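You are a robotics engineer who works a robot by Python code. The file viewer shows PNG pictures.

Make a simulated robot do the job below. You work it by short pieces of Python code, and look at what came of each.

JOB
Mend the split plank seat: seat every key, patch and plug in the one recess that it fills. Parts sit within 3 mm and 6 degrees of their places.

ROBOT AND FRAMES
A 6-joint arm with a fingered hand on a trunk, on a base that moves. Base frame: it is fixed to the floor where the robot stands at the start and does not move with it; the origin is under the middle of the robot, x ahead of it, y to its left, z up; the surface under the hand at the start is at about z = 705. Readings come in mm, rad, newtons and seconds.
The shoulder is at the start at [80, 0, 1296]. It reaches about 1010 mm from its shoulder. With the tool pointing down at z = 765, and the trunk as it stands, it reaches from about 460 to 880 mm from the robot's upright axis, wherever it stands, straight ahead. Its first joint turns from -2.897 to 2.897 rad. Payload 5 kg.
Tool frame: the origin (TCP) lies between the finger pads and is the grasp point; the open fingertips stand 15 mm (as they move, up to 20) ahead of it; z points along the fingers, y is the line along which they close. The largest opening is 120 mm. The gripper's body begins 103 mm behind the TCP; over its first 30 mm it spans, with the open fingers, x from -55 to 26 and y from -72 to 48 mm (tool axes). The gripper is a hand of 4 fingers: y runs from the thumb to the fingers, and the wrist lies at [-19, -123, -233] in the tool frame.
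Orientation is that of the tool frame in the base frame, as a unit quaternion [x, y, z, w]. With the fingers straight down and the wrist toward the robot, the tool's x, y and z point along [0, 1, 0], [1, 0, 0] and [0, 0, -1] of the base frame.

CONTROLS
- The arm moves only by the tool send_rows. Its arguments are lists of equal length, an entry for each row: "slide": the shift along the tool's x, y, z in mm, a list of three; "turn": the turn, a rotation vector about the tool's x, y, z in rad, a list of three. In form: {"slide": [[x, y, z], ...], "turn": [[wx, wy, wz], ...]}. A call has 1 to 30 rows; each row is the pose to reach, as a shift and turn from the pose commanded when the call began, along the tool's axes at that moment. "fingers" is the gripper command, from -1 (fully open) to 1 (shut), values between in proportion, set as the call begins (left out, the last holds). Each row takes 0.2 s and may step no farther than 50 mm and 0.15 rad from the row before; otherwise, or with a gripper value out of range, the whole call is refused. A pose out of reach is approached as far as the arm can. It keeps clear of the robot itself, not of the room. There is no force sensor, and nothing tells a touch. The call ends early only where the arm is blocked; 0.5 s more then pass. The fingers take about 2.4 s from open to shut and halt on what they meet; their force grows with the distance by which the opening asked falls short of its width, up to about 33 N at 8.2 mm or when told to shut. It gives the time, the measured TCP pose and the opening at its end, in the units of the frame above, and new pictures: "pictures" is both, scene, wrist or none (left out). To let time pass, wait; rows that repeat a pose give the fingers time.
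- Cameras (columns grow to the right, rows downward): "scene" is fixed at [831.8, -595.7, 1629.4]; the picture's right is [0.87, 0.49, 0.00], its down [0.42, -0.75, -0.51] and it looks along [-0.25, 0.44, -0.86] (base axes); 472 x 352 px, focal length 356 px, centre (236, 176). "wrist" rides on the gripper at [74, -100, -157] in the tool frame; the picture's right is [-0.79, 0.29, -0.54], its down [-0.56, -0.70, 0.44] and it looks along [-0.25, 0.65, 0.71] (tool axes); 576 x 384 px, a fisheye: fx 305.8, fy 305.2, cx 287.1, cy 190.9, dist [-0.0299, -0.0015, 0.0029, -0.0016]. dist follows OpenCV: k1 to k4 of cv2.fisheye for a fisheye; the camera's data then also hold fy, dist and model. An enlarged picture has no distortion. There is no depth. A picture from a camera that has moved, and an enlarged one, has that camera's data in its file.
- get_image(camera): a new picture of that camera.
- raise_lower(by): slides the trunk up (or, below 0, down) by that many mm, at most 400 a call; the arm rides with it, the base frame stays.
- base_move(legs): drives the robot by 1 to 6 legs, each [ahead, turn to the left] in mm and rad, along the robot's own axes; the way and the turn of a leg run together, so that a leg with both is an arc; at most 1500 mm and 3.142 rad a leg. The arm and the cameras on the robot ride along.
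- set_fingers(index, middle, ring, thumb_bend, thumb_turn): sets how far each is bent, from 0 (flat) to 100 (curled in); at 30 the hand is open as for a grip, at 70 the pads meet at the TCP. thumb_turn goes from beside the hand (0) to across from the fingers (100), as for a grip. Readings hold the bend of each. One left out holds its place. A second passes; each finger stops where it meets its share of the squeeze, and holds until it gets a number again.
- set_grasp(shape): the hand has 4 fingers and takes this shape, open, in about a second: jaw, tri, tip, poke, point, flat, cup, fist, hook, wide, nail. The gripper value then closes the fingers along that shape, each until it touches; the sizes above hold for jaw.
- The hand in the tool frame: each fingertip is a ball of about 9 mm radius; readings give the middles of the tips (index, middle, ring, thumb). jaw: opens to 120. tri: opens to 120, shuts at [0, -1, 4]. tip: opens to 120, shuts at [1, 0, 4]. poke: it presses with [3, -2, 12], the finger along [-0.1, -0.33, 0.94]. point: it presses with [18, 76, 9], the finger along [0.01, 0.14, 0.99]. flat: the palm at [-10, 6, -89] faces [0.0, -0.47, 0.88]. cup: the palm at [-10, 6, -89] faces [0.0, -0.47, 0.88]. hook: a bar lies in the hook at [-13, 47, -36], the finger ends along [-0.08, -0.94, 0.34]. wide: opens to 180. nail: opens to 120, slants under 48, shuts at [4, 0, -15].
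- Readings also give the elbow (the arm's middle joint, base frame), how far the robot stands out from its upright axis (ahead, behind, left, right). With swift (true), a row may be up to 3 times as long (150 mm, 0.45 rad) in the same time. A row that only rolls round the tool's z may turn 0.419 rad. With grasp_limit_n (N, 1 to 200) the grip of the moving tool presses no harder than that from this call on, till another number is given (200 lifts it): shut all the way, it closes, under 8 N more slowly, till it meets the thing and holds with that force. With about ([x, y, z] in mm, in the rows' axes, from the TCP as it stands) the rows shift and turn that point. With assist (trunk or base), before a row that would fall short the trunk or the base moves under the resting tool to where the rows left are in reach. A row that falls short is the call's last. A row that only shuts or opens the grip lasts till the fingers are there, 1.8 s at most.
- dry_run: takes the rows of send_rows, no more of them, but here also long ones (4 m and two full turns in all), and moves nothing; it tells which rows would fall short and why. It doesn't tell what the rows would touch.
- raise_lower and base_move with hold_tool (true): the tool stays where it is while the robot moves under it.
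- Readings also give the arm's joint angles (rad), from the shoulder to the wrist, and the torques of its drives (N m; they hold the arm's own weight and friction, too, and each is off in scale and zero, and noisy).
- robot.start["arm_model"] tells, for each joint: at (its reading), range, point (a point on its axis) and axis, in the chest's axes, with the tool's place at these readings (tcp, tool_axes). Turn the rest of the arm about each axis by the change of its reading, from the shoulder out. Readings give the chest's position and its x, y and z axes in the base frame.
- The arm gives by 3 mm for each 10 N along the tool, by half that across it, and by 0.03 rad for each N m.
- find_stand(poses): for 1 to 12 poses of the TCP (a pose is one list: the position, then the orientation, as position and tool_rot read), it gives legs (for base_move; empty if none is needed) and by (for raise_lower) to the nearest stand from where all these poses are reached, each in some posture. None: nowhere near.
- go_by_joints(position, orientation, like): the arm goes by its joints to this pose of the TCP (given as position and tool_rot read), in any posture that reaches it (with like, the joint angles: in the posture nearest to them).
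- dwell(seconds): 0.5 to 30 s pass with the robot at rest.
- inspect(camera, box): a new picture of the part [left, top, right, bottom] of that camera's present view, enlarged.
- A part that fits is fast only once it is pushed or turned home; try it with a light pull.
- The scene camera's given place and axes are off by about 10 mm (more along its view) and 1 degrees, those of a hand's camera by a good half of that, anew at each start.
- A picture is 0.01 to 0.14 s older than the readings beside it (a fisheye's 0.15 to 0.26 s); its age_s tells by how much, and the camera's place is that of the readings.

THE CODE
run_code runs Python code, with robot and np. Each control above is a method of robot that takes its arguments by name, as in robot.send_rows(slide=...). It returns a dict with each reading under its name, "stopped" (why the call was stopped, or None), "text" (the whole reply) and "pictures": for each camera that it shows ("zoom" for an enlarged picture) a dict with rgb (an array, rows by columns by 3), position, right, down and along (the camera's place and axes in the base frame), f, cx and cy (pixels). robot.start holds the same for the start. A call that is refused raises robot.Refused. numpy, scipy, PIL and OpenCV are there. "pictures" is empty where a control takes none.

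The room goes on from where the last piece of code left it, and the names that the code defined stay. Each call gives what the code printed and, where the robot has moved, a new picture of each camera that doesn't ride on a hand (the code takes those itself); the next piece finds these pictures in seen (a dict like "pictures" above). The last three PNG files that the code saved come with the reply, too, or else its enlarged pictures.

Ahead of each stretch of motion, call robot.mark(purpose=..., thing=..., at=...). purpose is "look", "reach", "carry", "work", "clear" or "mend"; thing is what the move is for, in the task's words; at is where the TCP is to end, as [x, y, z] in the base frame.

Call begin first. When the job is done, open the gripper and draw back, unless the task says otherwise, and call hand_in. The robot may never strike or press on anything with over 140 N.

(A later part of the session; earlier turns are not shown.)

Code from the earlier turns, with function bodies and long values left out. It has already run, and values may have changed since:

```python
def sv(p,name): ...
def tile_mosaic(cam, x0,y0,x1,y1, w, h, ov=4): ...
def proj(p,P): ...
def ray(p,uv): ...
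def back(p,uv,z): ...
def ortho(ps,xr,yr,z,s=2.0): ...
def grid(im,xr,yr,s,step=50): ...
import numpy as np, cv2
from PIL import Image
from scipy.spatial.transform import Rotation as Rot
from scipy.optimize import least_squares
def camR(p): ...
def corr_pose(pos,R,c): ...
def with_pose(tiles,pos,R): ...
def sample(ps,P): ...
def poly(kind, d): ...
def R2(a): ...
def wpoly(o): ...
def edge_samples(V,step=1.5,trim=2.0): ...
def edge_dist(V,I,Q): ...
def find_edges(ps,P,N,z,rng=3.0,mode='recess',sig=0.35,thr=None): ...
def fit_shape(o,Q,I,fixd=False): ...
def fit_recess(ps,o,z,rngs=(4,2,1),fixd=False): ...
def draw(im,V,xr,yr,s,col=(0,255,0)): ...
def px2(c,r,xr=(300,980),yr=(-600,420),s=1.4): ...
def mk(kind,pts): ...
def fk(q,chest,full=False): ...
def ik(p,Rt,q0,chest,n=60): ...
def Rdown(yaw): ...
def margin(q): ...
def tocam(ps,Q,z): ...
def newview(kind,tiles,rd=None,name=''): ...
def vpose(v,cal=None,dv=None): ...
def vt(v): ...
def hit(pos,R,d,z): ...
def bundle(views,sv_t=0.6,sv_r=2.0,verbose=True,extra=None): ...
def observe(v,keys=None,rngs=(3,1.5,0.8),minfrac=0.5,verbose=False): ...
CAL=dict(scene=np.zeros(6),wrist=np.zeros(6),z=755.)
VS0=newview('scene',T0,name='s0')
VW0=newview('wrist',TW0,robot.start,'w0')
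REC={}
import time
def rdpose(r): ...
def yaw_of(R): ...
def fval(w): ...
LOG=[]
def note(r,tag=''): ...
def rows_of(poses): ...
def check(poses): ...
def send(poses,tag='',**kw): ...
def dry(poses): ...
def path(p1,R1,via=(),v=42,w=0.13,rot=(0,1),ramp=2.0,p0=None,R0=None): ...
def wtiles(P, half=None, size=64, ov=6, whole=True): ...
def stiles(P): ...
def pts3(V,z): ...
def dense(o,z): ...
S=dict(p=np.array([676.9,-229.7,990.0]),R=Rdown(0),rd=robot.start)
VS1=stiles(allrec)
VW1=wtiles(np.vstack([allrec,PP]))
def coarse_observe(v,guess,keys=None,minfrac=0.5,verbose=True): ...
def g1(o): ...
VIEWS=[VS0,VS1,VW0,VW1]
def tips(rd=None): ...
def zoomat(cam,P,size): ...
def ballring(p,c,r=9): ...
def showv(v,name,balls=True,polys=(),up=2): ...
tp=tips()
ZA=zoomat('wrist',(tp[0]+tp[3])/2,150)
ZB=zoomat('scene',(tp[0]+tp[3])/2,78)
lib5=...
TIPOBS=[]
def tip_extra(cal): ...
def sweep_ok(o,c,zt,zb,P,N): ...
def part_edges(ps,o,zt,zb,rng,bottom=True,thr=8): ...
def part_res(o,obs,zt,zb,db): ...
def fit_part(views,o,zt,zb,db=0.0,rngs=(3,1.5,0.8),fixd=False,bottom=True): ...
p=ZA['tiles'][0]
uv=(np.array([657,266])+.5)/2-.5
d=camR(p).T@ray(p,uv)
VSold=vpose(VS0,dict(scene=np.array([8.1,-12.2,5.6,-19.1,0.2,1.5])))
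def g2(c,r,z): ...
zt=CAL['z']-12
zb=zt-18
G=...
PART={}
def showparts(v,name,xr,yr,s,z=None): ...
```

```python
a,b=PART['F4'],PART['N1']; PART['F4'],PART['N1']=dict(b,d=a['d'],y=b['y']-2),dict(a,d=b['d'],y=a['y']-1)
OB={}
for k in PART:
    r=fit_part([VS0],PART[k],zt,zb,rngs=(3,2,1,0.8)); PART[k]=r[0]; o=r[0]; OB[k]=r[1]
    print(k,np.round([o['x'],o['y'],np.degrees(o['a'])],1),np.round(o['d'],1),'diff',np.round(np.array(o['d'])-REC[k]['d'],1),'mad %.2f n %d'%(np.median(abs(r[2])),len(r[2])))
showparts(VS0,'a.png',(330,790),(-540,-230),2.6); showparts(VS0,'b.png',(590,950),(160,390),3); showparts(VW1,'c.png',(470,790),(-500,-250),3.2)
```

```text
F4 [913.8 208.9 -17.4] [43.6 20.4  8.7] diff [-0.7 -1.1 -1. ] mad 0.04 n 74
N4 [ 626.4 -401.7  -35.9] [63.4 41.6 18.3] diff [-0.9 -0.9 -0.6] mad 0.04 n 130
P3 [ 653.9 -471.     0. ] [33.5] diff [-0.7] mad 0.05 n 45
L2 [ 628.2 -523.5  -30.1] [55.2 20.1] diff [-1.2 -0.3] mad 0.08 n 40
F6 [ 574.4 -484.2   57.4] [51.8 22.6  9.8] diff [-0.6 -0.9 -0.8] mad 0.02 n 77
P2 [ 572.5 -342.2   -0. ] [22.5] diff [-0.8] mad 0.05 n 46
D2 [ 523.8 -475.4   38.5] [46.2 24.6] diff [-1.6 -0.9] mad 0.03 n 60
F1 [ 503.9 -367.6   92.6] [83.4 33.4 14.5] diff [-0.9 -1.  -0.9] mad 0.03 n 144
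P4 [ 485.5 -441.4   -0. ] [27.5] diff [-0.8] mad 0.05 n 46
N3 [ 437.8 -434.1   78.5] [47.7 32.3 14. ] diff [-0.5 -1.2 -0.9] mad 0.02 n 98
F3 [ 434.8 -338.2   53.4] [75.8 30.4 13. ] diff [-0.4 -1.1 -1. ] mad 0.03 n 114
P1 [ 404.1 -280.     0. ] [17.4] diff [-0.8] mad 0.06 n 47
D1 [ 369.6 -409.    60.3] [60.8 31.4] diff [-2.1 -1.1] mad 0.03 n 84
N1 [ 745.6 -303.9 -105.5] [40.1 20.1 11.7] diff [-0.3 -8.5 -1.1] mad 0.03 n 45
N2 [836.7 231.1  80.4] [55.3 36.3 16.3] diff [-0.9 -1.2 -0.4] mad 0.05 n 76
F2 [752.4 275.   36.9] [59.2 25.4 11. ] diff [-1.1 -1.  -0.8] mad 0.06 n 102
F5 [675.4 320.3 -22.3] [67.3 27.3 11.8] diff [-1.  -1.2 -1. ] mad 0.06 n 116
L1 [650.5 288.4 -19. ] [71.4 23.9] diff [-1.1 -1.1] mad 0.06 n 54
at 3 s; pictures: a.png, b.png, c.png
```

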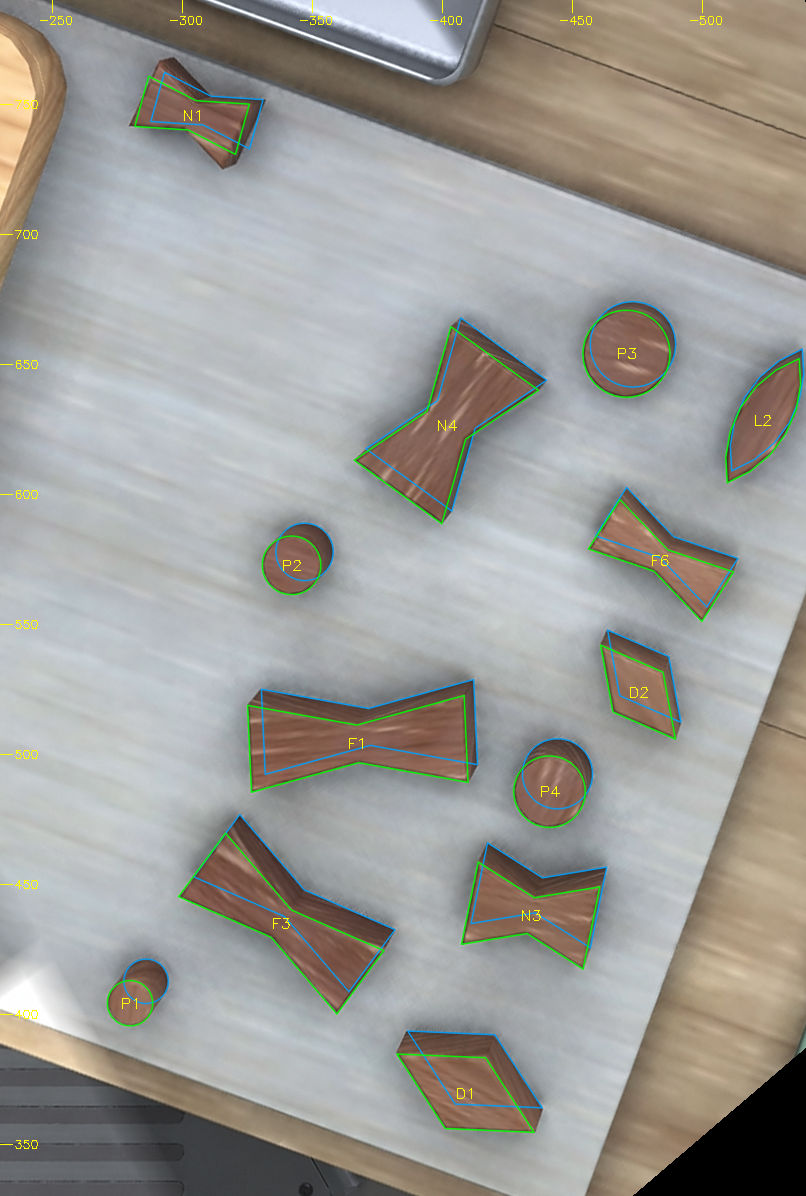

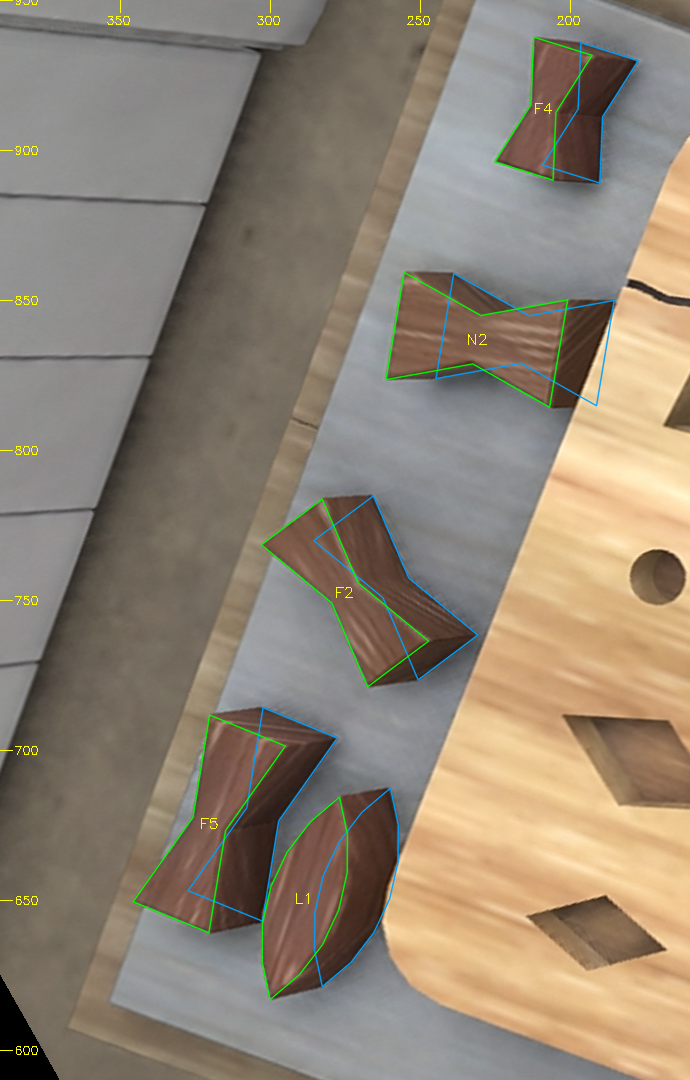

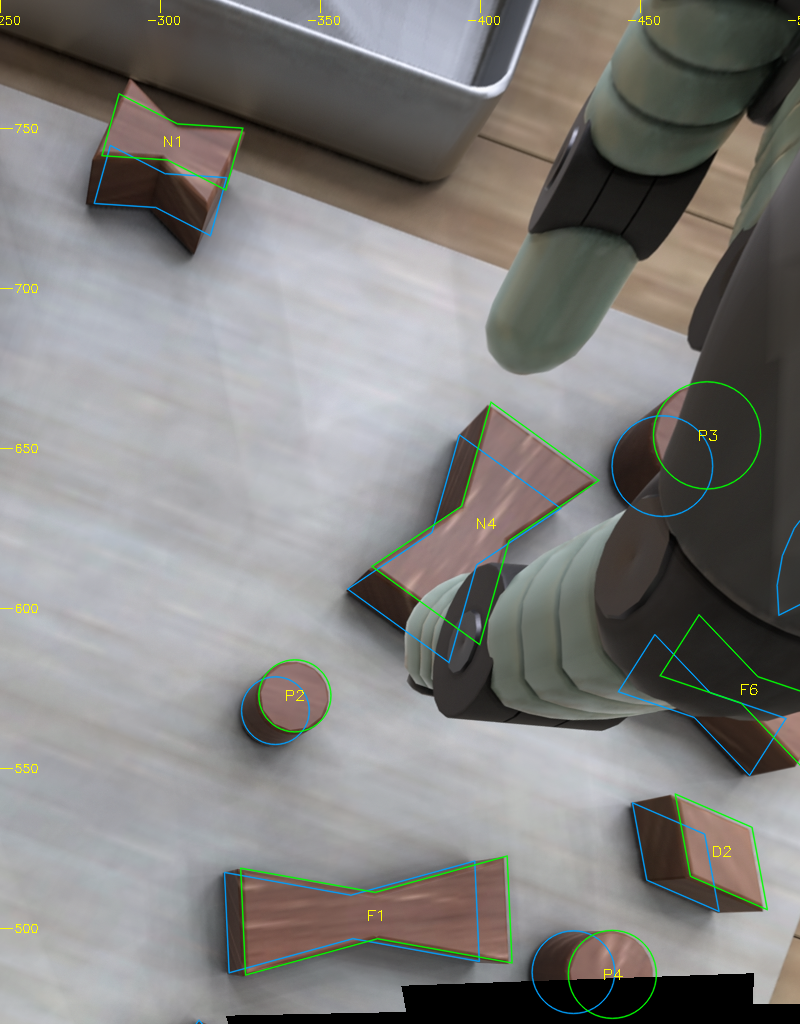

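```python
def nomd(k):
    d=np.array(REC[k]['d']); kd=REC[k]['kind']
    return list(d-dict(key=[.85,1.05,.9],plug=[.8],dia=[1.8,1.0],lens=[1.3,.8])[kd])
PART['N1']=dict(PART['N1'],d=nomd('N1'),x=746,y=-302.5,a=np.radians(68))
r=fit_part([VS0],PART['N1'],zt,zb,fixd=True); r=fit_part([VS0],r[0],zt,zb,rngs=(1,.8)); PART['N1']=o=r[0]; print(np.round([o['x'],o['y'],np.degrees(o['a'])],1),np.round(np.array(o['d'])-REC['N1']['d'],1),np.median(abs(r[2])))
def joint_heights(pairs):
    global zt,zb,db
    ks=list(pairs)
    OBS={k:[(vpose(v),)+e for v in pairs[k] for e in part_edges(vt(v),PART[k],zt,zb,1.5)] for k in ks}
    x0=[zt,zb,0.];ix={}
    for k in ks: o=PART[k]; ix[k]=len(x0); x0+=[o['x'],o['y'],o['a']]+list(o['d'])
    x0=np.array(x0)
    un=lambda x,k: dict(PART[k],x=x[ix[k]],y=x[ix[k]+1],a=x[ix[k]+2],d=list(x[ix[k]+3:ix[k]+3+len(PART[k]['d'])]))
    f=lambda x: np.concatenate([part_res(un(x,k),OBS[k],x[0],x[1],x[2]) for k in ks]+[(x-x0)*0.02])
    s=least_squares(f,x0,loss='soft_l1',f_scale=.15); s=least_squares(f,s.x,loss='cauchy',f_scale=.15)
    print('zt,zb,db',np.round(s.x[:3],2),'plank',round(CAL['z'],2),'mad',np.median(abs(s.fun)))
    for k in ks: o=un(s.x,k); print(k,np.round([o['x'],o['y'],np.degrees(o['a'])],1),np.round(np.array(o['d'])-REC[k]['d'],2))
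    return s.x[:3]
h=joint_heights({'N1':[VS0,VW0,VW1],'P2':[VS0,VW1],'F1':[VS0,VW1],'D2':[VS0,VW1],'N4':[VS0,VW1],'F4':[VS0,VW0],'P1':[VS0,VW0],'F2':[VS0],'F5':[VS0],'F3':[VS0]})
Z=zoomat('wrist',[746,-303,735],64); showv(Z,'a.png',False)
Z=zoomat('wrist',[740,-197,754],64); showv(Z,'b.png',False)
Z=zoomat('wrist',[661,-123,754],64); showv(Z,'c.png',False,[pts3(wpoly(REC['L2']),CAL['z'])])
```

```text
[ 745.7 -303.3   65.3] [-0.8 -1.1 -0.6] 0.03502689415495874
zt,zb,db [ 7.4089e+02  7.2333e+02 -3.0000e-02] plank 754.02 mad 0.05924545234584211
N1 [ 745.6 -303.    65.2] [-0.54 -0.93 -0.53]
P2 [ 5.722e+02 -3.419e+02  1.000e-01] [-0.64]
F1 [ 503.6 -367.3   92.7] [-0.68 -0.64 -0.66]
D2 [ 523.4 -475.3   38.4] [-1.3  -0.71]
N4 [ 626.3 -401.5  -35.9] [-0.66 -0.76 -0.55]
F4 [913.8 209.7 -17.4] [-0.81 -0.63 -0.47]
P1 [ 403.7 -279.7   -8.6] [-0.87]
F2 [752.3 275.9  36.8] [-0.82 -0.6  -0.42]
F5 [675.2 321.2 -22.2] [-0.68 -0.73 -0.67]
F3 [ 434.3 -337.9   53.5] [-0.33 -0.83 -0.8 ]
at 3 s; pictures: a.png, b.png, c.png
```

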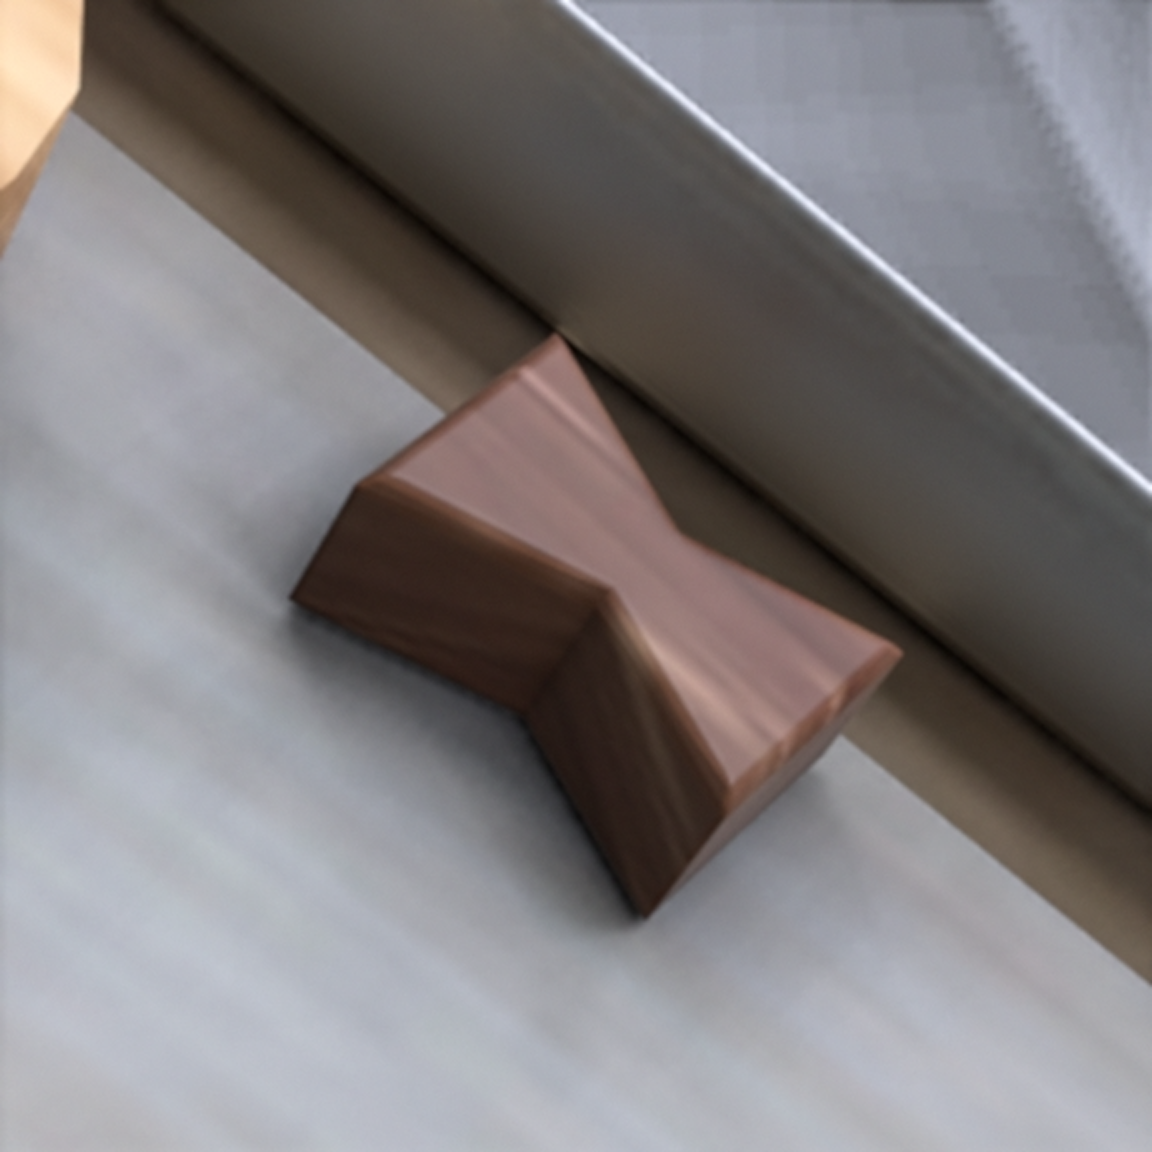

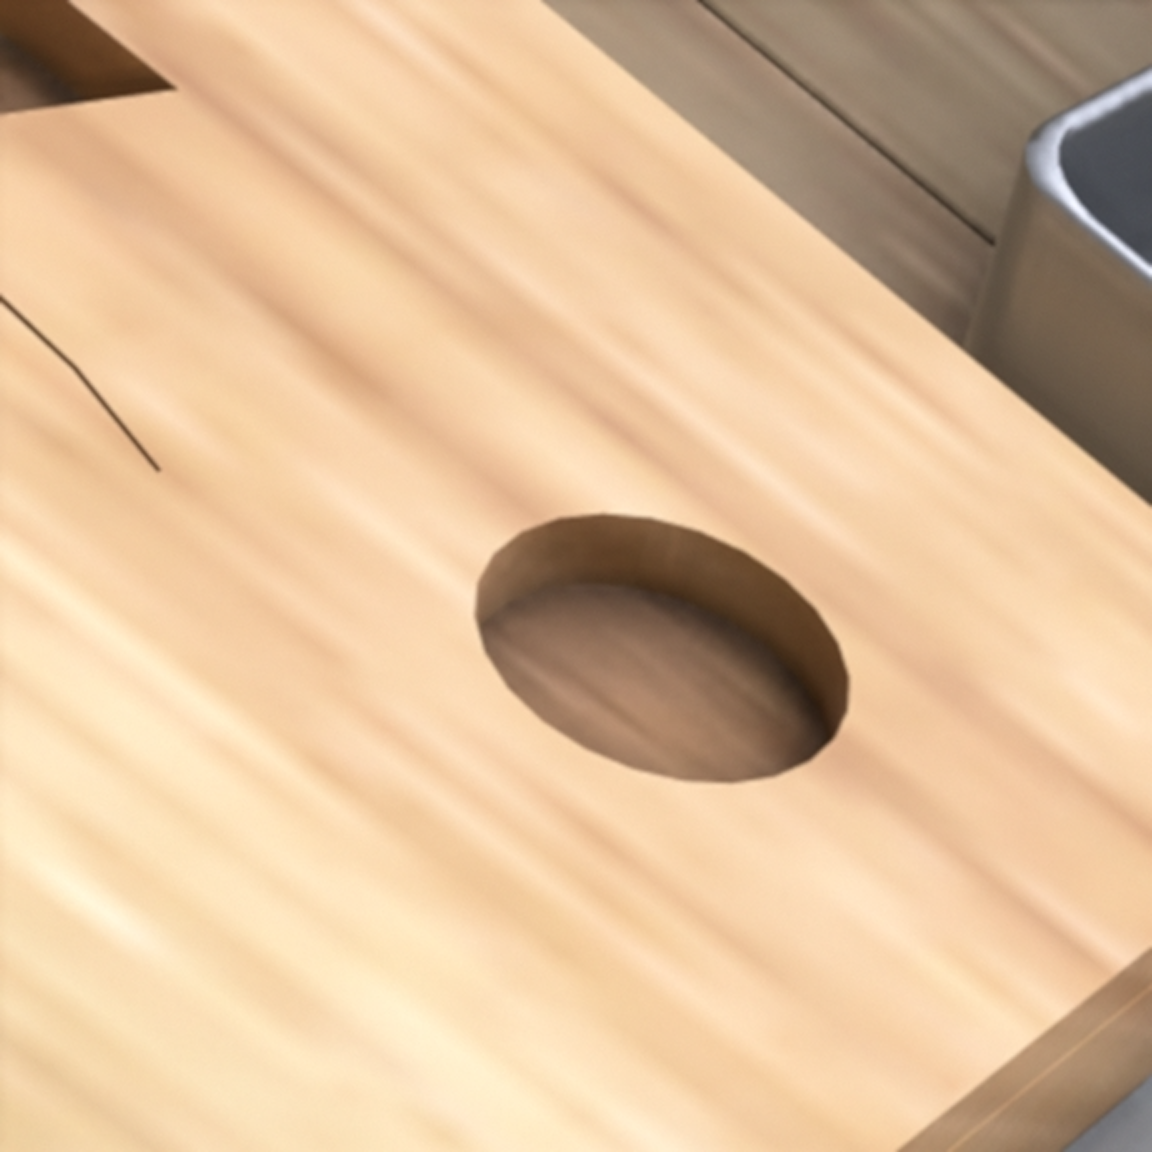

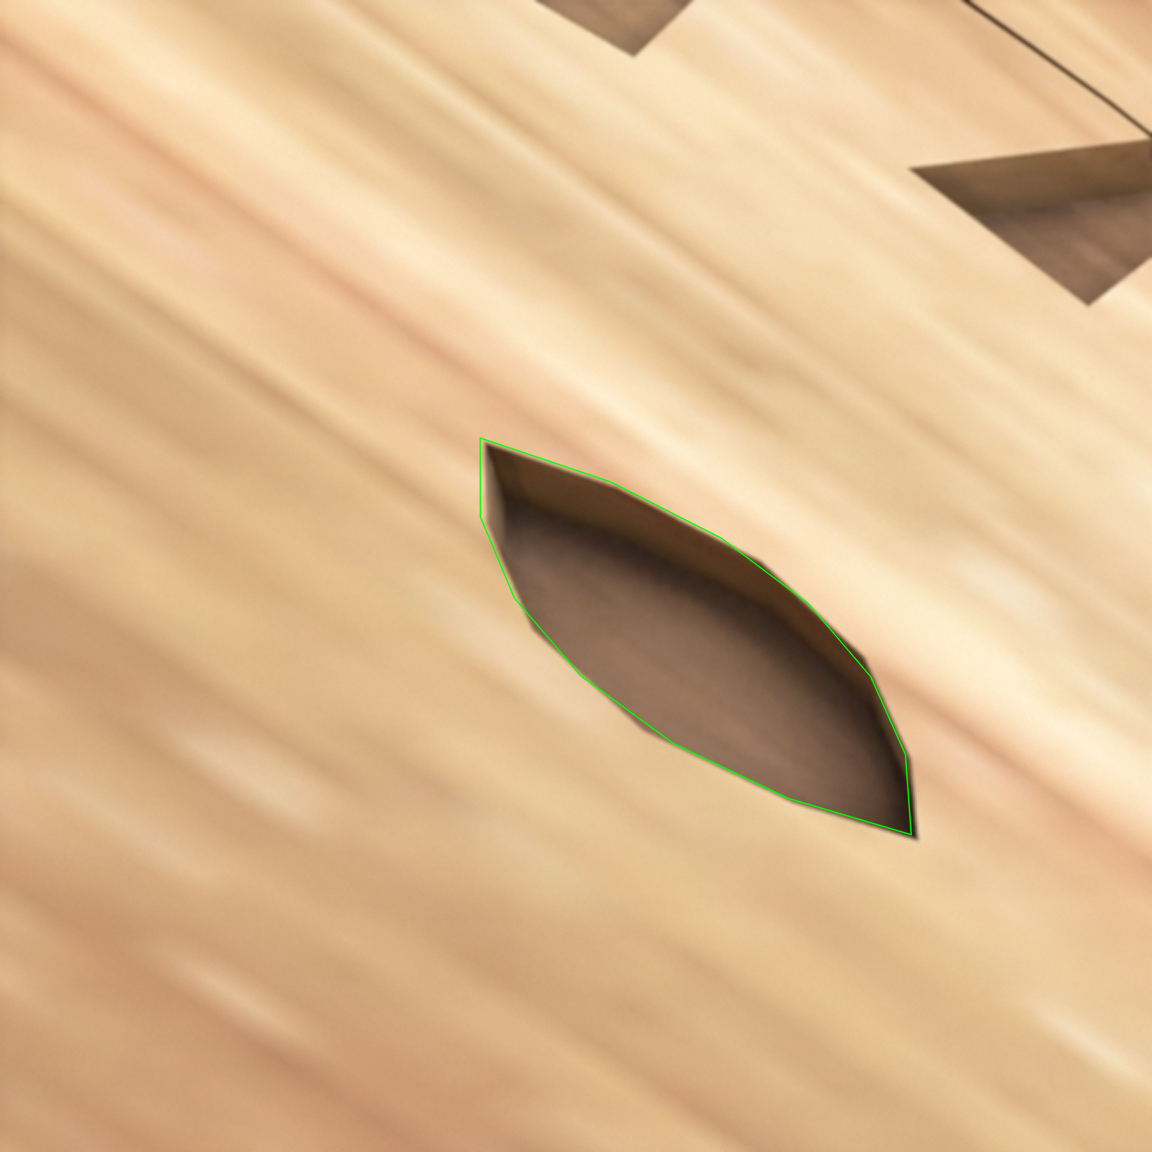

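```python
zt,zb=740.9,723.3
_poly=poly
LP=[0.2,0.6,0.667]
def poly(kind,d):
    if kind=='lens':
        L,W=d; u=np.array([[1,0],[LP[1],LP[2]],[LP[0],1],[-LP[0],1],[-LP[1],LP[2]]])*[L/2,W/2]; return np.vstack([u,-u])
    return _poly(kind,d)
# shape of the lens
for k in('L1','L2'):
    o=dict(REC[k]); 
    for v in (VS1,VW0):
        r=fit_recess(vt(v),o,CAL['z'],(1.5,1)); o2,Q,I,res,fr=r; LP0=list(LP)
        def f(x):
            LP[:]=x[5:]; return edge_dist(wpoly(dict(o2,x=x[0],y=x[1],a=x[2],d=list(x[3:5]))),I,Q)
        s=least_squares(f,[o2['x'],o2['y'],o2['a']]+o2['d']+LP0,loss='soft_l1',f_scale=.1); print(k,np.round(s.x,3),np.median(abs(s.fun)),np.median(abs(res))); LP[:]=LP0
tgt=np.array([571.5,-341.5,782.]); ps=path(tgt,Rdown(np.radians(15)),v=25)
print(len(ps),check(ps),dry(ps))
robot.mark(purpose='reach',thing='plug (22 mm)',at=[571.5,-341.5,741])
r=send(ps,'pre',fingers=fval(38),pictures='wrist'); print(r['fingertips'])
sv(r['pictures']['wrist'],'a.png')
```

```text
L1 [7.24769e+02 7.51890e+01 1.31900e+00 7.30390e+01 2.47900e+01 2.45000e-01
 6.82000e-01 5.61000e-01] 0.038936262067544636 0.10590036848059525
L1 [7.24712e+02 7.51900e+01 1.32000e+00 7.24970e+01 2.46640e+01 2.47000e-01
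 6.91000e-01 5.51000e-01] 0.0269250734769797 0.10870522818455142
L2 [ 6.60909e+02 -1.24650e+02  1.07300e+00  5.69730e+01  2.00830e+01
  2.48000e-01  6.77000e-01  5.66000e-01] 0.02136410379376405 0.06715837387396784
L2 [ 6.60884e+02 -1.24680e+02  1.07300e+00  5.66670e+01  2.01000e+01
  2.47000e-01  6.82000e-01  5.63000e-01] 0.012117906697794029 0.08236174351529446
7 {'margin': np.float64(0.44), 'err': np.float64(0.0), 'elbow': 935, 'dq': np.float64(0.13), 'q': array([ 0.8 ,  0.45,  0.  ,  1.44,  0.55, -1.54, -0.98])} every row is in reach
fingertips at the last pose, as now bent (base frame): [[600.0, -335.0, 777.0], [569.0, -355.0, 838.0], [571.0, -377.0, 847.0], [539.0, -351.0, 778.0]]
pre t=4.6 pos [ 570.3 -342.5  782.9] err [-1.2 -1.   0.9] [1. 2. 2.] w 39.9 stop None
[[0.2, 27.7, 4.2], [-12.5, -5.0, -55.4], [-33.3, -8.1, -64.6], [0.5, -28.5, 3.0]]
at 5 s; pictures: scene, a.png
```

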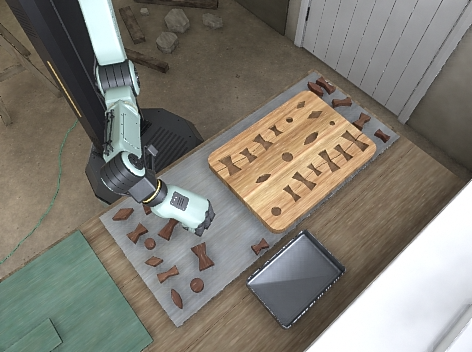

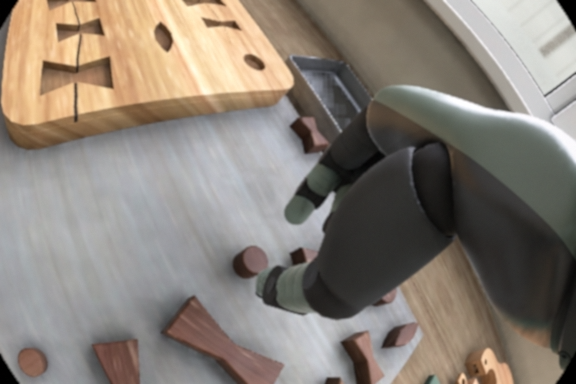

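```python
LP[:]=[0.247,0.685,0.56]
lib6=r'''
from scipy.sparse import lil_matrix
def shrink(k,cl):
    d=np.array(REC[k]['d']); kd=REC[k]['kind']
    return pdims(kd,d,cl)
def pdims(kd,d,cl):
    if kd=='plug': return [d[0]-2*cl]
    if kd=='key':
        t=(d[1]-d[2])/d[0]; c=1/np.sqrt(1+t*t); return [d[0]-2*cl,d[1]-2*cl/c-2*cl*t,d[2]-2*cl/c]
    if kd=='dia':
        h=d[0]*d[1]/2/np.hypot(*d); f=1-cl/h; return [d[0]*f,d[1]*f]
    if kd=='lens': return [d[0]-2*cl*1.7,d[1]-2*cl]
def bundle(views,sv_t=0.5,sv_r=1.5,verbose=True,nfev=25):
    global zt,zb,CL
    ks=[k for k in REC if any(k in v['obs'] for v in views)]
    pk=[k for k in PART if any(k in v.get('pobs',{}) for v in views)]
    wv=[v for v in views if v['kind']=='wrist']
    x0=list(CAL['scene'])+list(CAL['wrist'])+[CAL['z'],zt-CAL['z'],zb-CAL['z'],CL]; ix={};ip={}
    for k in ks: o=REC[k]; ix[k]=len(x0); x0+=[o['x'],o['y'],o['a']*100]+list(o['d'])
    for k in pk: o=PART[k]; ip[k]=len(x0); x0+=[o['x'],o['y'],o['a']*100]
    iv=len(x0)
    for v in wv: x0+=list(v['dv'])
    x0=np.array(x0,float)
    def un(x):
        cal=dict(CAL,scene=x[:6],wrist=x[6:12],z=x[12]); rec={};par={}
        for k in ks:
            i=ix[k];n=len(REC[k]['d']); rec[k]=dict(REC[k],x=x[i],y=x[i+1],a=x[i+2]/100,d=list(x[i+3:i+3+n]))
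        for k in pk:
            i=ip[k]; par[k]=dict(PART[k],x=x[i],y=x[i+1],a=x[i+2]/100,d=pdims(rec[k]['kind'],rec[k]['d'],x[15]))
        return cal,rec,par,x[iv:].reshape(-1,6)
    def rob(e,s,n): e=e/s; return np.sign(e)*np.sqrt(2*np.log1p(e*e/2))*min(1,np.sqrt(n/len(e)))
    def f(x,det=False):
        cal,rec,par,dvs=un(x); V={k:wpoly(rec[k]) for k in ks}; PV={k:wpoly(par[k]) for k in pk}; r=[];j=0;dd=[];cols=[]
        for v in views:
            if v['kind']=='wrist': pos,R=vpose(v,cal,dvs[j]); cv=list(range(6,13))+list(range(iv+6*j,iv+6*j+6)); j+=1
            else: pos,R=vpose(v,cal); cv=list(range(6))+[12]
            rr=[];r2=[]
            for k,(d,I) in v['obs'].items():
                e=edge_dist(V[k],I,hit(pos,R,d,cal['z'])); rr.append(e); r.append(rob(e,0.1,12))
                if det: cols.append(cv+list(range(ix[k],ix[k]+3+len(rec[k]['d']))))
            for k,L in v.get('pobs',{}).items():
                e=np.concatenate([edge_dist(PV[k],I,hit(pos,R,d,cal['z']+(x[13] if top else x[14]))) for top,d,I in L]); r2.append(e); r.append(rob(e,0.2,8))
                if det: cols.append(cv+[13,14,15]+list(range(ix[k]+3,ix[k]+3+len(rec[k]['d'])))+list(range(ip[k],ip[k]+3)))
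            if det: dd.append([np.median(np.abs(np.concatenate(q))) if q else 0 for q in(rr,r2)])
        r+=[cal['scene']/np.array([7,7,18,12,12,12]),cal['wrist']/np.array([4,4,6,8,8,8])]+list(dvs/np.array([sv_t]*3+[sv_r]*3))
        pl=[ix[k]+2 for k in ks if rec[k]['kind']=='plug']+[ip[k]+2 for k in pk if par[k]['kind']=='plug']
        r.append(x[pl]); r.append(tip_extra(cal))
        if det:
            cols+=[list(range(6)),list(range(6,12))]+[list(range(iv+6*j,iv+6*j+6)) for j in range(len(wv))]+[pl,list(range(6,12))]
            return dd,r,cols
        return np.concatenate(r)
    dd,r,cols=f(x0,True); M=np.zeros((sum(map(len,r)),len(x0)),bool); i=0
    for a,c in zip(r,cols): M[i:i+len(a),c]=True; i+=len(a)
    from scipy.optimize._numdiff import approx_derivative,group_columns
    from scipy.sparse import csc_matrix
    Ms=csc_matrix(M.astype(float)); gr=group_columns(Ms)
    x=x0.copy(); lam=1e-6; r=f(x); c=r@r
    for it in range(nfev):
        J=approx_derivative(f,x,method='2-point',abs_step=1e-5,f0=r,sparsity=(Ms,gr)); H=(J.T@J).toarray(); g=J.T@r
        for t in range(8):
            dx=-np.linalg.solve(H+lam*np.diag(np.diag(H))+1e-9*np.eye(len(x)),g); r2=f(x+dx)
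            if r2@r2<c: break
            lam=max(lam*10,1e-8)
        else: break
        x=x+dx; dc=c-r2@r2; r=r2; c=r@r; lam/=10
        if dc<0.01: break
    cal,rec,par,dvs=un(x); CAL.update(cal); REC.update(rec); PART.update(par); zt,zb,CL=x[12]+x[13],x[12]+x[14],x[15]
    for v,d in zip(wv,dvs): v['dv']=d.copy()
    sd=np.sqrt(np.diag(np.linalg.pinv(H)))
    if verbose:
        print('it',it,'scene',np.round(CAL['scene'],1),'+-',np.round(sd[:6],1)); print('wrist',np.round(CAL['wrist'],1),'+-',np.round(sd[6:12],1)); print('z %.2f +- %.1f zt %.2f zb %.2f cl %.2f'%(CAL['z'],sd[12],zt,zb,CL),'xy sd',np.round(sd[16:18],1))
        for v,m in zip(views,f(x,True)[0]): print('  ',v['name'],np.round(v['dv'],1),np.round(m,2))
def observe_parts(v,keys,rngs=(3,1.5,0.8),verbose=True):
    v.setdefault('pobs',{})
    for k in keys:
        r=fit_part([v],PART[k],zt,zb,rngs=rngs,fixd=True)
        if r is None: print(k,'none'); continue
        o,obs,res=r; i=0;L=[]
        for pr,top,d,I in obs:
            g=np.abs(res[i:i+len(I)])<0.4; i+=len(I)
            if g.any(): L.append((top,d[g],I[g]))
        if verbose: print(k,np.round([o['x']-PART[k]['x'],o['y']-PART[k]['y'],np.degrees(o['a']-PART[k]['a'])],2),'mad %.2f n %d good %.2f'%(np.median(abs(res)),len(res),np.mean(abs(res)<.4)))
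        if np.mean(abs(res)<.4)>0.6: v['pobs'][k]=L
'''
exec(lib6); open('lib6.py','w').write(lib6)
CL=0.33
for k in PART: PART[k]['d']=shrink(k,CL)
for v in VIEWS:
    ks=[k for k in('L1','L2') if k in v['obs']]
    for k in ks: del v['obs'][k]
    if ks: observe(v,ks)
observe_parts(VS0,list(PART),verbose=False); observe_parts(VW0,['N1','P1','F4']); observe_parts(VW1,['N1','P2','F1','D2','N4'])
VW2=wtiles(np.vstack([dense(REC[k],CAL['z']) for k in('N4','N3','L2','P4','F6')]+[dense(PART[k],z) for k in('P2','F1','P1','N1','F6','L2') for z in(zt,zb)])); VW2['name']='w2'
observe(VW2,['N4','N3','L2','P4','F6'],rngs=(5,3,1.5,.8),verbose=True); observe_parts(VW2,['P2','F1','P1','F6','L2'],rngs=(5,3,1.5,.8))
VIEWS.append(VW2)
ZA2=zoomat('wrist',tips()[0],64); showv(ZA2,'a.png')
t=time.time(); bundle(VIEWS); print(time.time()-t)
ZA3=zoomat('wrist',[572,-342,750],130); showv(ZA3,'b.png',polys=[pts3(wpoly(PART['P2']),z) for z in(zt,zb)])
```

```text
N1 [-0.16  0.32 -0.56] mad 0.11 n 54 good 0.85
P1 [-0.54  0.32  0.  ] mad 0.04 n 47 good 1.00
F4 [-0.13  0.83 -0.1 ] mad 0.17 n 76 good 0.86
N1 [-0.86  0.6  -0.64] mad 0.05 n 50 good 0.98
P2 [-0.37  0.36 -0.  ] mad 0.09 n 46 good 0.76
F1 [-0.23  0.42  0.19] mad 0.07 n 126 good 0.98
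D2 [-0.25  0.99 -0.97] mad 0.14 n 45 good 1.00
N4 [0.01 0.32 0.37] mad 0.08 n 90 good 0.86
N4 frac 0.99 [-3.53 -3.08  0.69] [-0.73 -0.39 -0.13]
N3 frac 1.00 [  -4.53   -3.15 -359.3 ] [-0.4  -0.29 -0.08]
L2 frac 1.00 [-4.72 -1.91  0.72] [-0.17 -0.43]
P4 frac 1.00 [-4.62 -0.28 -0.  ] [-0.26]
F6 frac 1.00 [-5.58 -0.79  0.69] [-0.55 -0.24 -0.1 ]
P2 [-1.83 -0.6  -0.  ] mad 0.09 n 43 good 0.98
F1 [-0.77 -0.88  0.71] mad 0.10 n 124 good 0.85
P1 [-0.92 -3.19  0.  ] mad 0.04 n 46 good 1.00
F6 [-0.04  0.82  1.73] mad 0.18 n 64 good 0.89
L2 [ 0.12  1.77 -0.6 ] mad 0.16 n 58 good 0.95
it 19 scene [  7.7  -3.1 -27.4 -19.   -1.9  -2.7] +- [1.5 1.7 2.4 0.4 1.8 3. ]
wrist [ 1.2  7.   3.2  4.2 13.1  0.5] +- [0.7 0.7 2.  2.1 1.8 2.6]
z 750.36 +- 1.6 zt 737.01 zb 719.13 cl 0.29 xy sd [2.1 1.6]
   s0 [0. 0. 0. 0. 0. 0.] [0.04 0.08]
   s1 [0. 0. 0. 0. 0. 0.] [0.04 0.  ]
   w0 [ 0.3  0.1 -0.7 -0.4 -0.5  3.5] [0.04 0.1 ]
   w1 [-0.1 -0.1  0.2  0.4 -0.1  4.4] [0.04 0.11]
   w2 [-0.2  0.   0.5 -0.2  0.  -7.9] [0.02 0.08]
5.108548879623413
at 5 s; pictures: a.png, b.png
```

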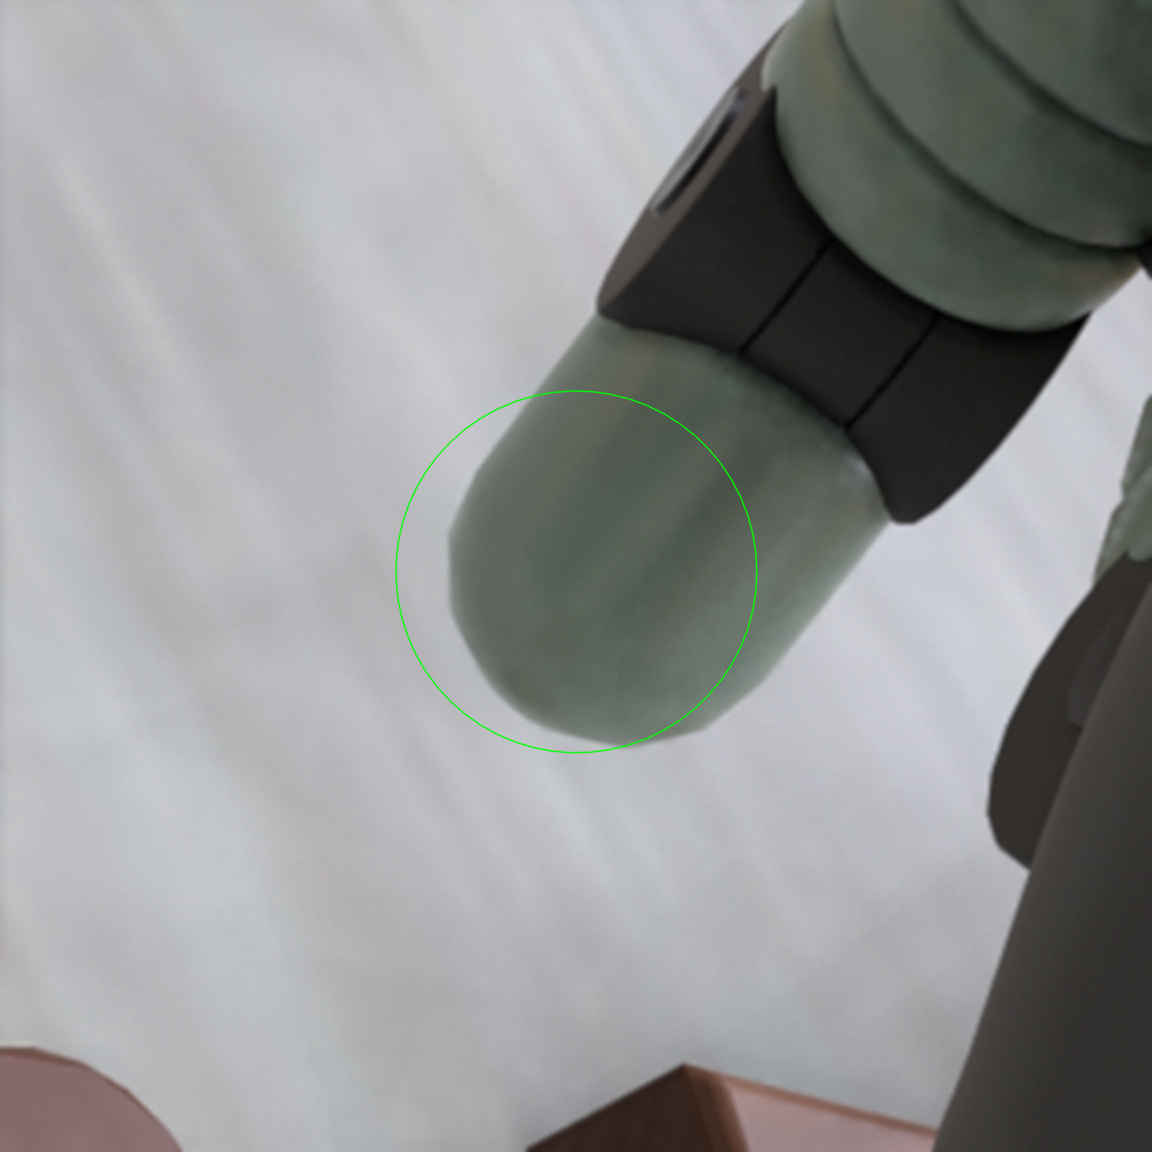

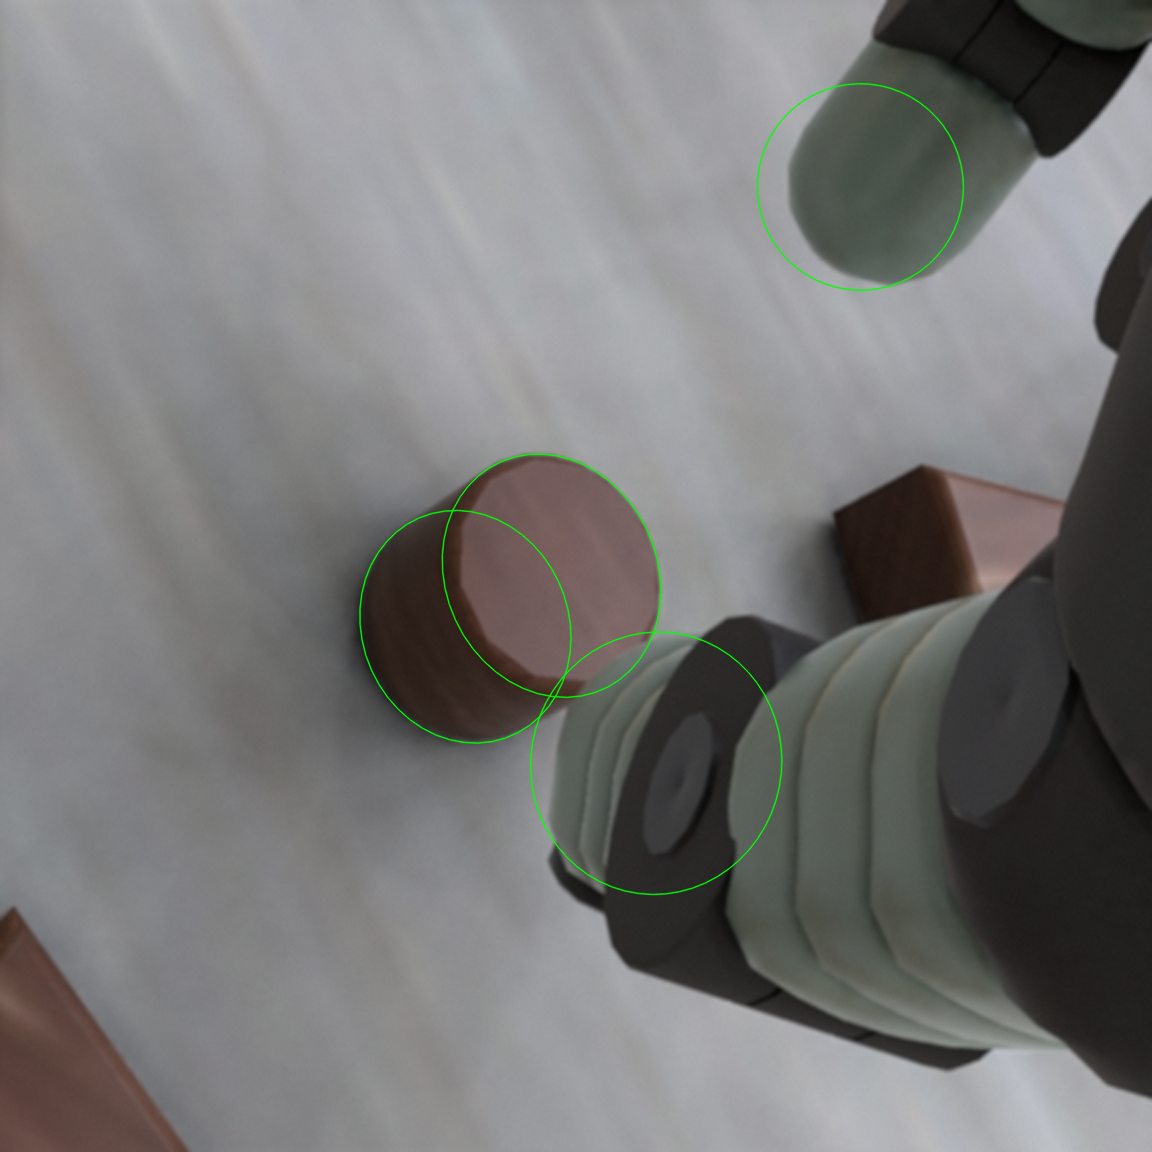

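```python
for v in (VW0,VW1,ZA,VW2,ZA2):
    p,R=rdpose(v['rd']); print(np.round(R.T@(v['pos']-p),2),np.round(Rot.from_matrix(R.T@v['R']).as_rotvec(),4), v['rd']['fingertips'][0])
for tag,pc,Rc,r in LOG:
    p,R=fk(np.array(r['joint angles']),np.array(r['chest position'])); pp,RR=rdpose(r)
    print(tag,'fk-read',np.round(p-pp,1),np.round(Rot.from_matrix(R@RR.T).as_rotvec()*1000,1),'fk-cmd',np.round(p-pc,1))
# where the index tip is in the camera's own picture
for Z in (ZA,ZA2):
    t=Z['tiles'][0]; print(t['f'],t['cx'],t['cy'])
g1_,g2_=VW1['full'],VW2['full']
im=np.hstack([cv2.resize(g['rgb'][140:330,240:350],None,fx=5,fy=5,interpolation=cv2.INTER_CUBIC) for g in(g1_,g2_)]); Image.fromarray(im).save('a.png')
```

```text
[  73.1 -101.1 -156.8] [-0.6089  0.8375  2.4541] [7.7, 68.3, 4.5]
[  75.83 -100.35 -155.85] [-0.6092  0.8389  2.4545] [0.2, 29.9, 5.3]
[  75.83 -100.35 -155.85] [-0.6092  0.8389  2.4545] [0.2, 29.9, 5.3]
[  72.92 -100.51 -155.36] [-0.6067  0.8384  2.4521] [0.2, 27.7, 4.2]
[  72.92 -100.51 -155.36] [-0.6067  0.8384  2.4521] [0.2, 27.7, 4.2]
tip fk-read [-1.9 -0.4  0.8] [-0.6 -0.1  0.9] fk-cmd [-1.9 -0.4  0.9]
hover fk-read [-0.9  1.7  0.4] [-0.7  0.2  0.8] fk-cmd [0.5 0.8 0.8]
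pre fk-read [-0.2 -0.1  0.1] [-0.1 -1.6  0.4] fk-cmd [-1.4 -1.1  1. ]
1062.0 300.2 53.9
2148.7 245.6 128.9
at 5 s; pictures: a.png
```

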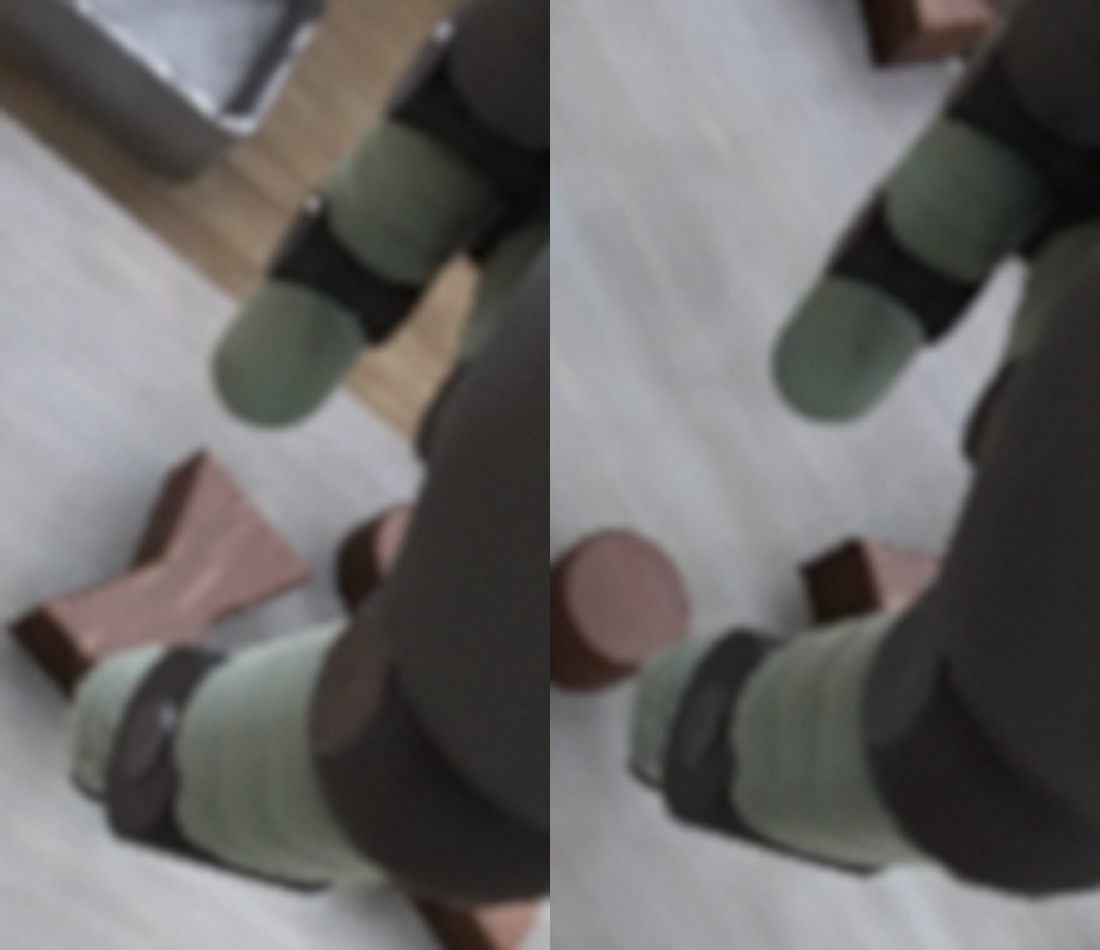

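```python
lib7=r'''
MP=np.array([74,-100.4,-156.6]); MR=Rot.from_rotvec([-0.6083,0.8383,2.4536]).as_matrix()
def settool(v,cmd=None):
    rd=v['rd']; g=v.get('full') or v['tiles'][0]
    p1,R1=rdpose(rd); R2_=camR(g)@MR.T; p2=g['position']-R2_@MP
    R=Rot.from_matrix([R1,R2_]).mean().as_matrix(); p=(p1+p2)/2
    v['tp'],v['tR']=p,R; v['pos'],v['R']=p+R@MP,R@MR
_newview=newview
def newview(kind,tiles,rd=None,name=''):
    v=_newview(kind,tiles,rd,name)
    if kind=='wrist': settool(v); v['cmd']=(S['p'].copy(),S['R'].copy())
    return v
def vpose(v,cal=None,dv=None):
    cal=cal or CAL
    if v['kind']=='scene': return corr_pose(v['pos'],v['R'],cal['scene'])
    dv=v['dv'] if dv is None else dv
    pos,R=corr_pose(v['pos'],v['R'],cal['wrist'])
    Rd=Rot.from_rotvec(dv[3:]/1000).as_matrix(); c=v['tp']
    return c+Rd@(pos-c)+dv[:3],Rd@R
def vtool(v): return v['tp']+v['dv'][:3],Rot.from_rotvec(v['dv'][3:]/1000).as_matrix()@v['tR']
def vtips(v): p,R=vtool(v); return p+np.array(v['rd']['fingertips'])@R.T
def tip_extra(cal):
    r=[]; pos,R=corr_pose(MP,MR,cal['wrist'])
    for d,c in TIPOBS:
        e=R.T@(c-pos); r+=list((e-d*np.linalg.norm(e))[:2]/0.8)
    return np.array(r)
def showv(v,name,balls=True,polys=(),up=2):
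    p=vt(v)[0]; im=cv2.resize(np.asarray(p['rgb']).astype(np.uint8),None,fx=up,fy=up,interpolation=cv2.INTER_CUBIC)
    L=[ballring(p,c) for c in (vtips(v) if v['kind']=='wrist' else tips())[[0,3]]] if balls else []
    L+=[proj(p,P) for P in polys]
    for uv in L: cv2.polylines(im,[np.round(((uv+.5)*up-.5)*16).astype(np.int32)],True,(0,255,0),1,cv2.LINE_AA,4)
    if name: Image.fromarray(im).save(name)
    return im
'''
exec(lib7); open('lib7.py','w').write(lib7)
for v in (VW0,VW1,VW2,ZA,ZA2,ZA3): settool(v)
TIPOBS=[]
for Z,uv in((ZA,(657,266)),(ZA2,(622,572))):
    p=Z['tiles'][0]; TIPOBS.append((camR(p).T@ray(p,(np.array(uv)+.5)/2-.5),np.array(Z['rd']['fingertips'][0])))
bundle(VIEWS,0.7,4); print(tip_extra(CAL)*.8)
print(PART['P2'],vtool(VW2)[0],S['p'])
ZA3['dv']=VW2['dv']; showv(ZA3,'b.png',polys=[pts3(wpoly(PART['P2']),z) for z in(zt,zb)]);
```

```text
it 9 scene [  7.3  -4.9 -25.2 -19.   -1.9  -2.8] +- [1.8 2.2 3.2 0.4 2.2 3.7]
wrist [-0.6  7.   2.3  3.6 12.1  0.4] +- [0.8 0.9 2.5 3.1 2.8 3.6]
z 750.53 +- 2.0 zt 737.18 zb 719.32 cl 0.29 xy sd [2.7 2.1]
   s0 [0. 0. 0. 0. 0. 0.] [0.04 0.08]
   s1 [0. 0. 0. 0. 0. 0.] [0.04 0.  ]
   w0 [-0.1 -0.5 -0.4 -1.  -1.3  3.1] [0.04 0.1 ]
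   w1 [-0.2  0.4  0.1 -0.3 -1.2  3.8] [0.04 0.12]
   w2 [ 0.3  0.1  0.3 -0.3 -1.1 -7.2] [0.02 0.07]
[ 0.31192385 -0.74689897 -0.47750967  0.73023257]
{'kind': 'plug', 'x': np.float64(572.3922860258497), 'y': np.float64(-341.7355614410327), 'a': np.float64(8.651179518515005e-05), 'd': [np.float64(22.89353145309835)]} [ 570.75208357 -342.80341706  782.51420285] [ 571.5 -341.5  782. ]
at 5 s; pictures: b.png
```

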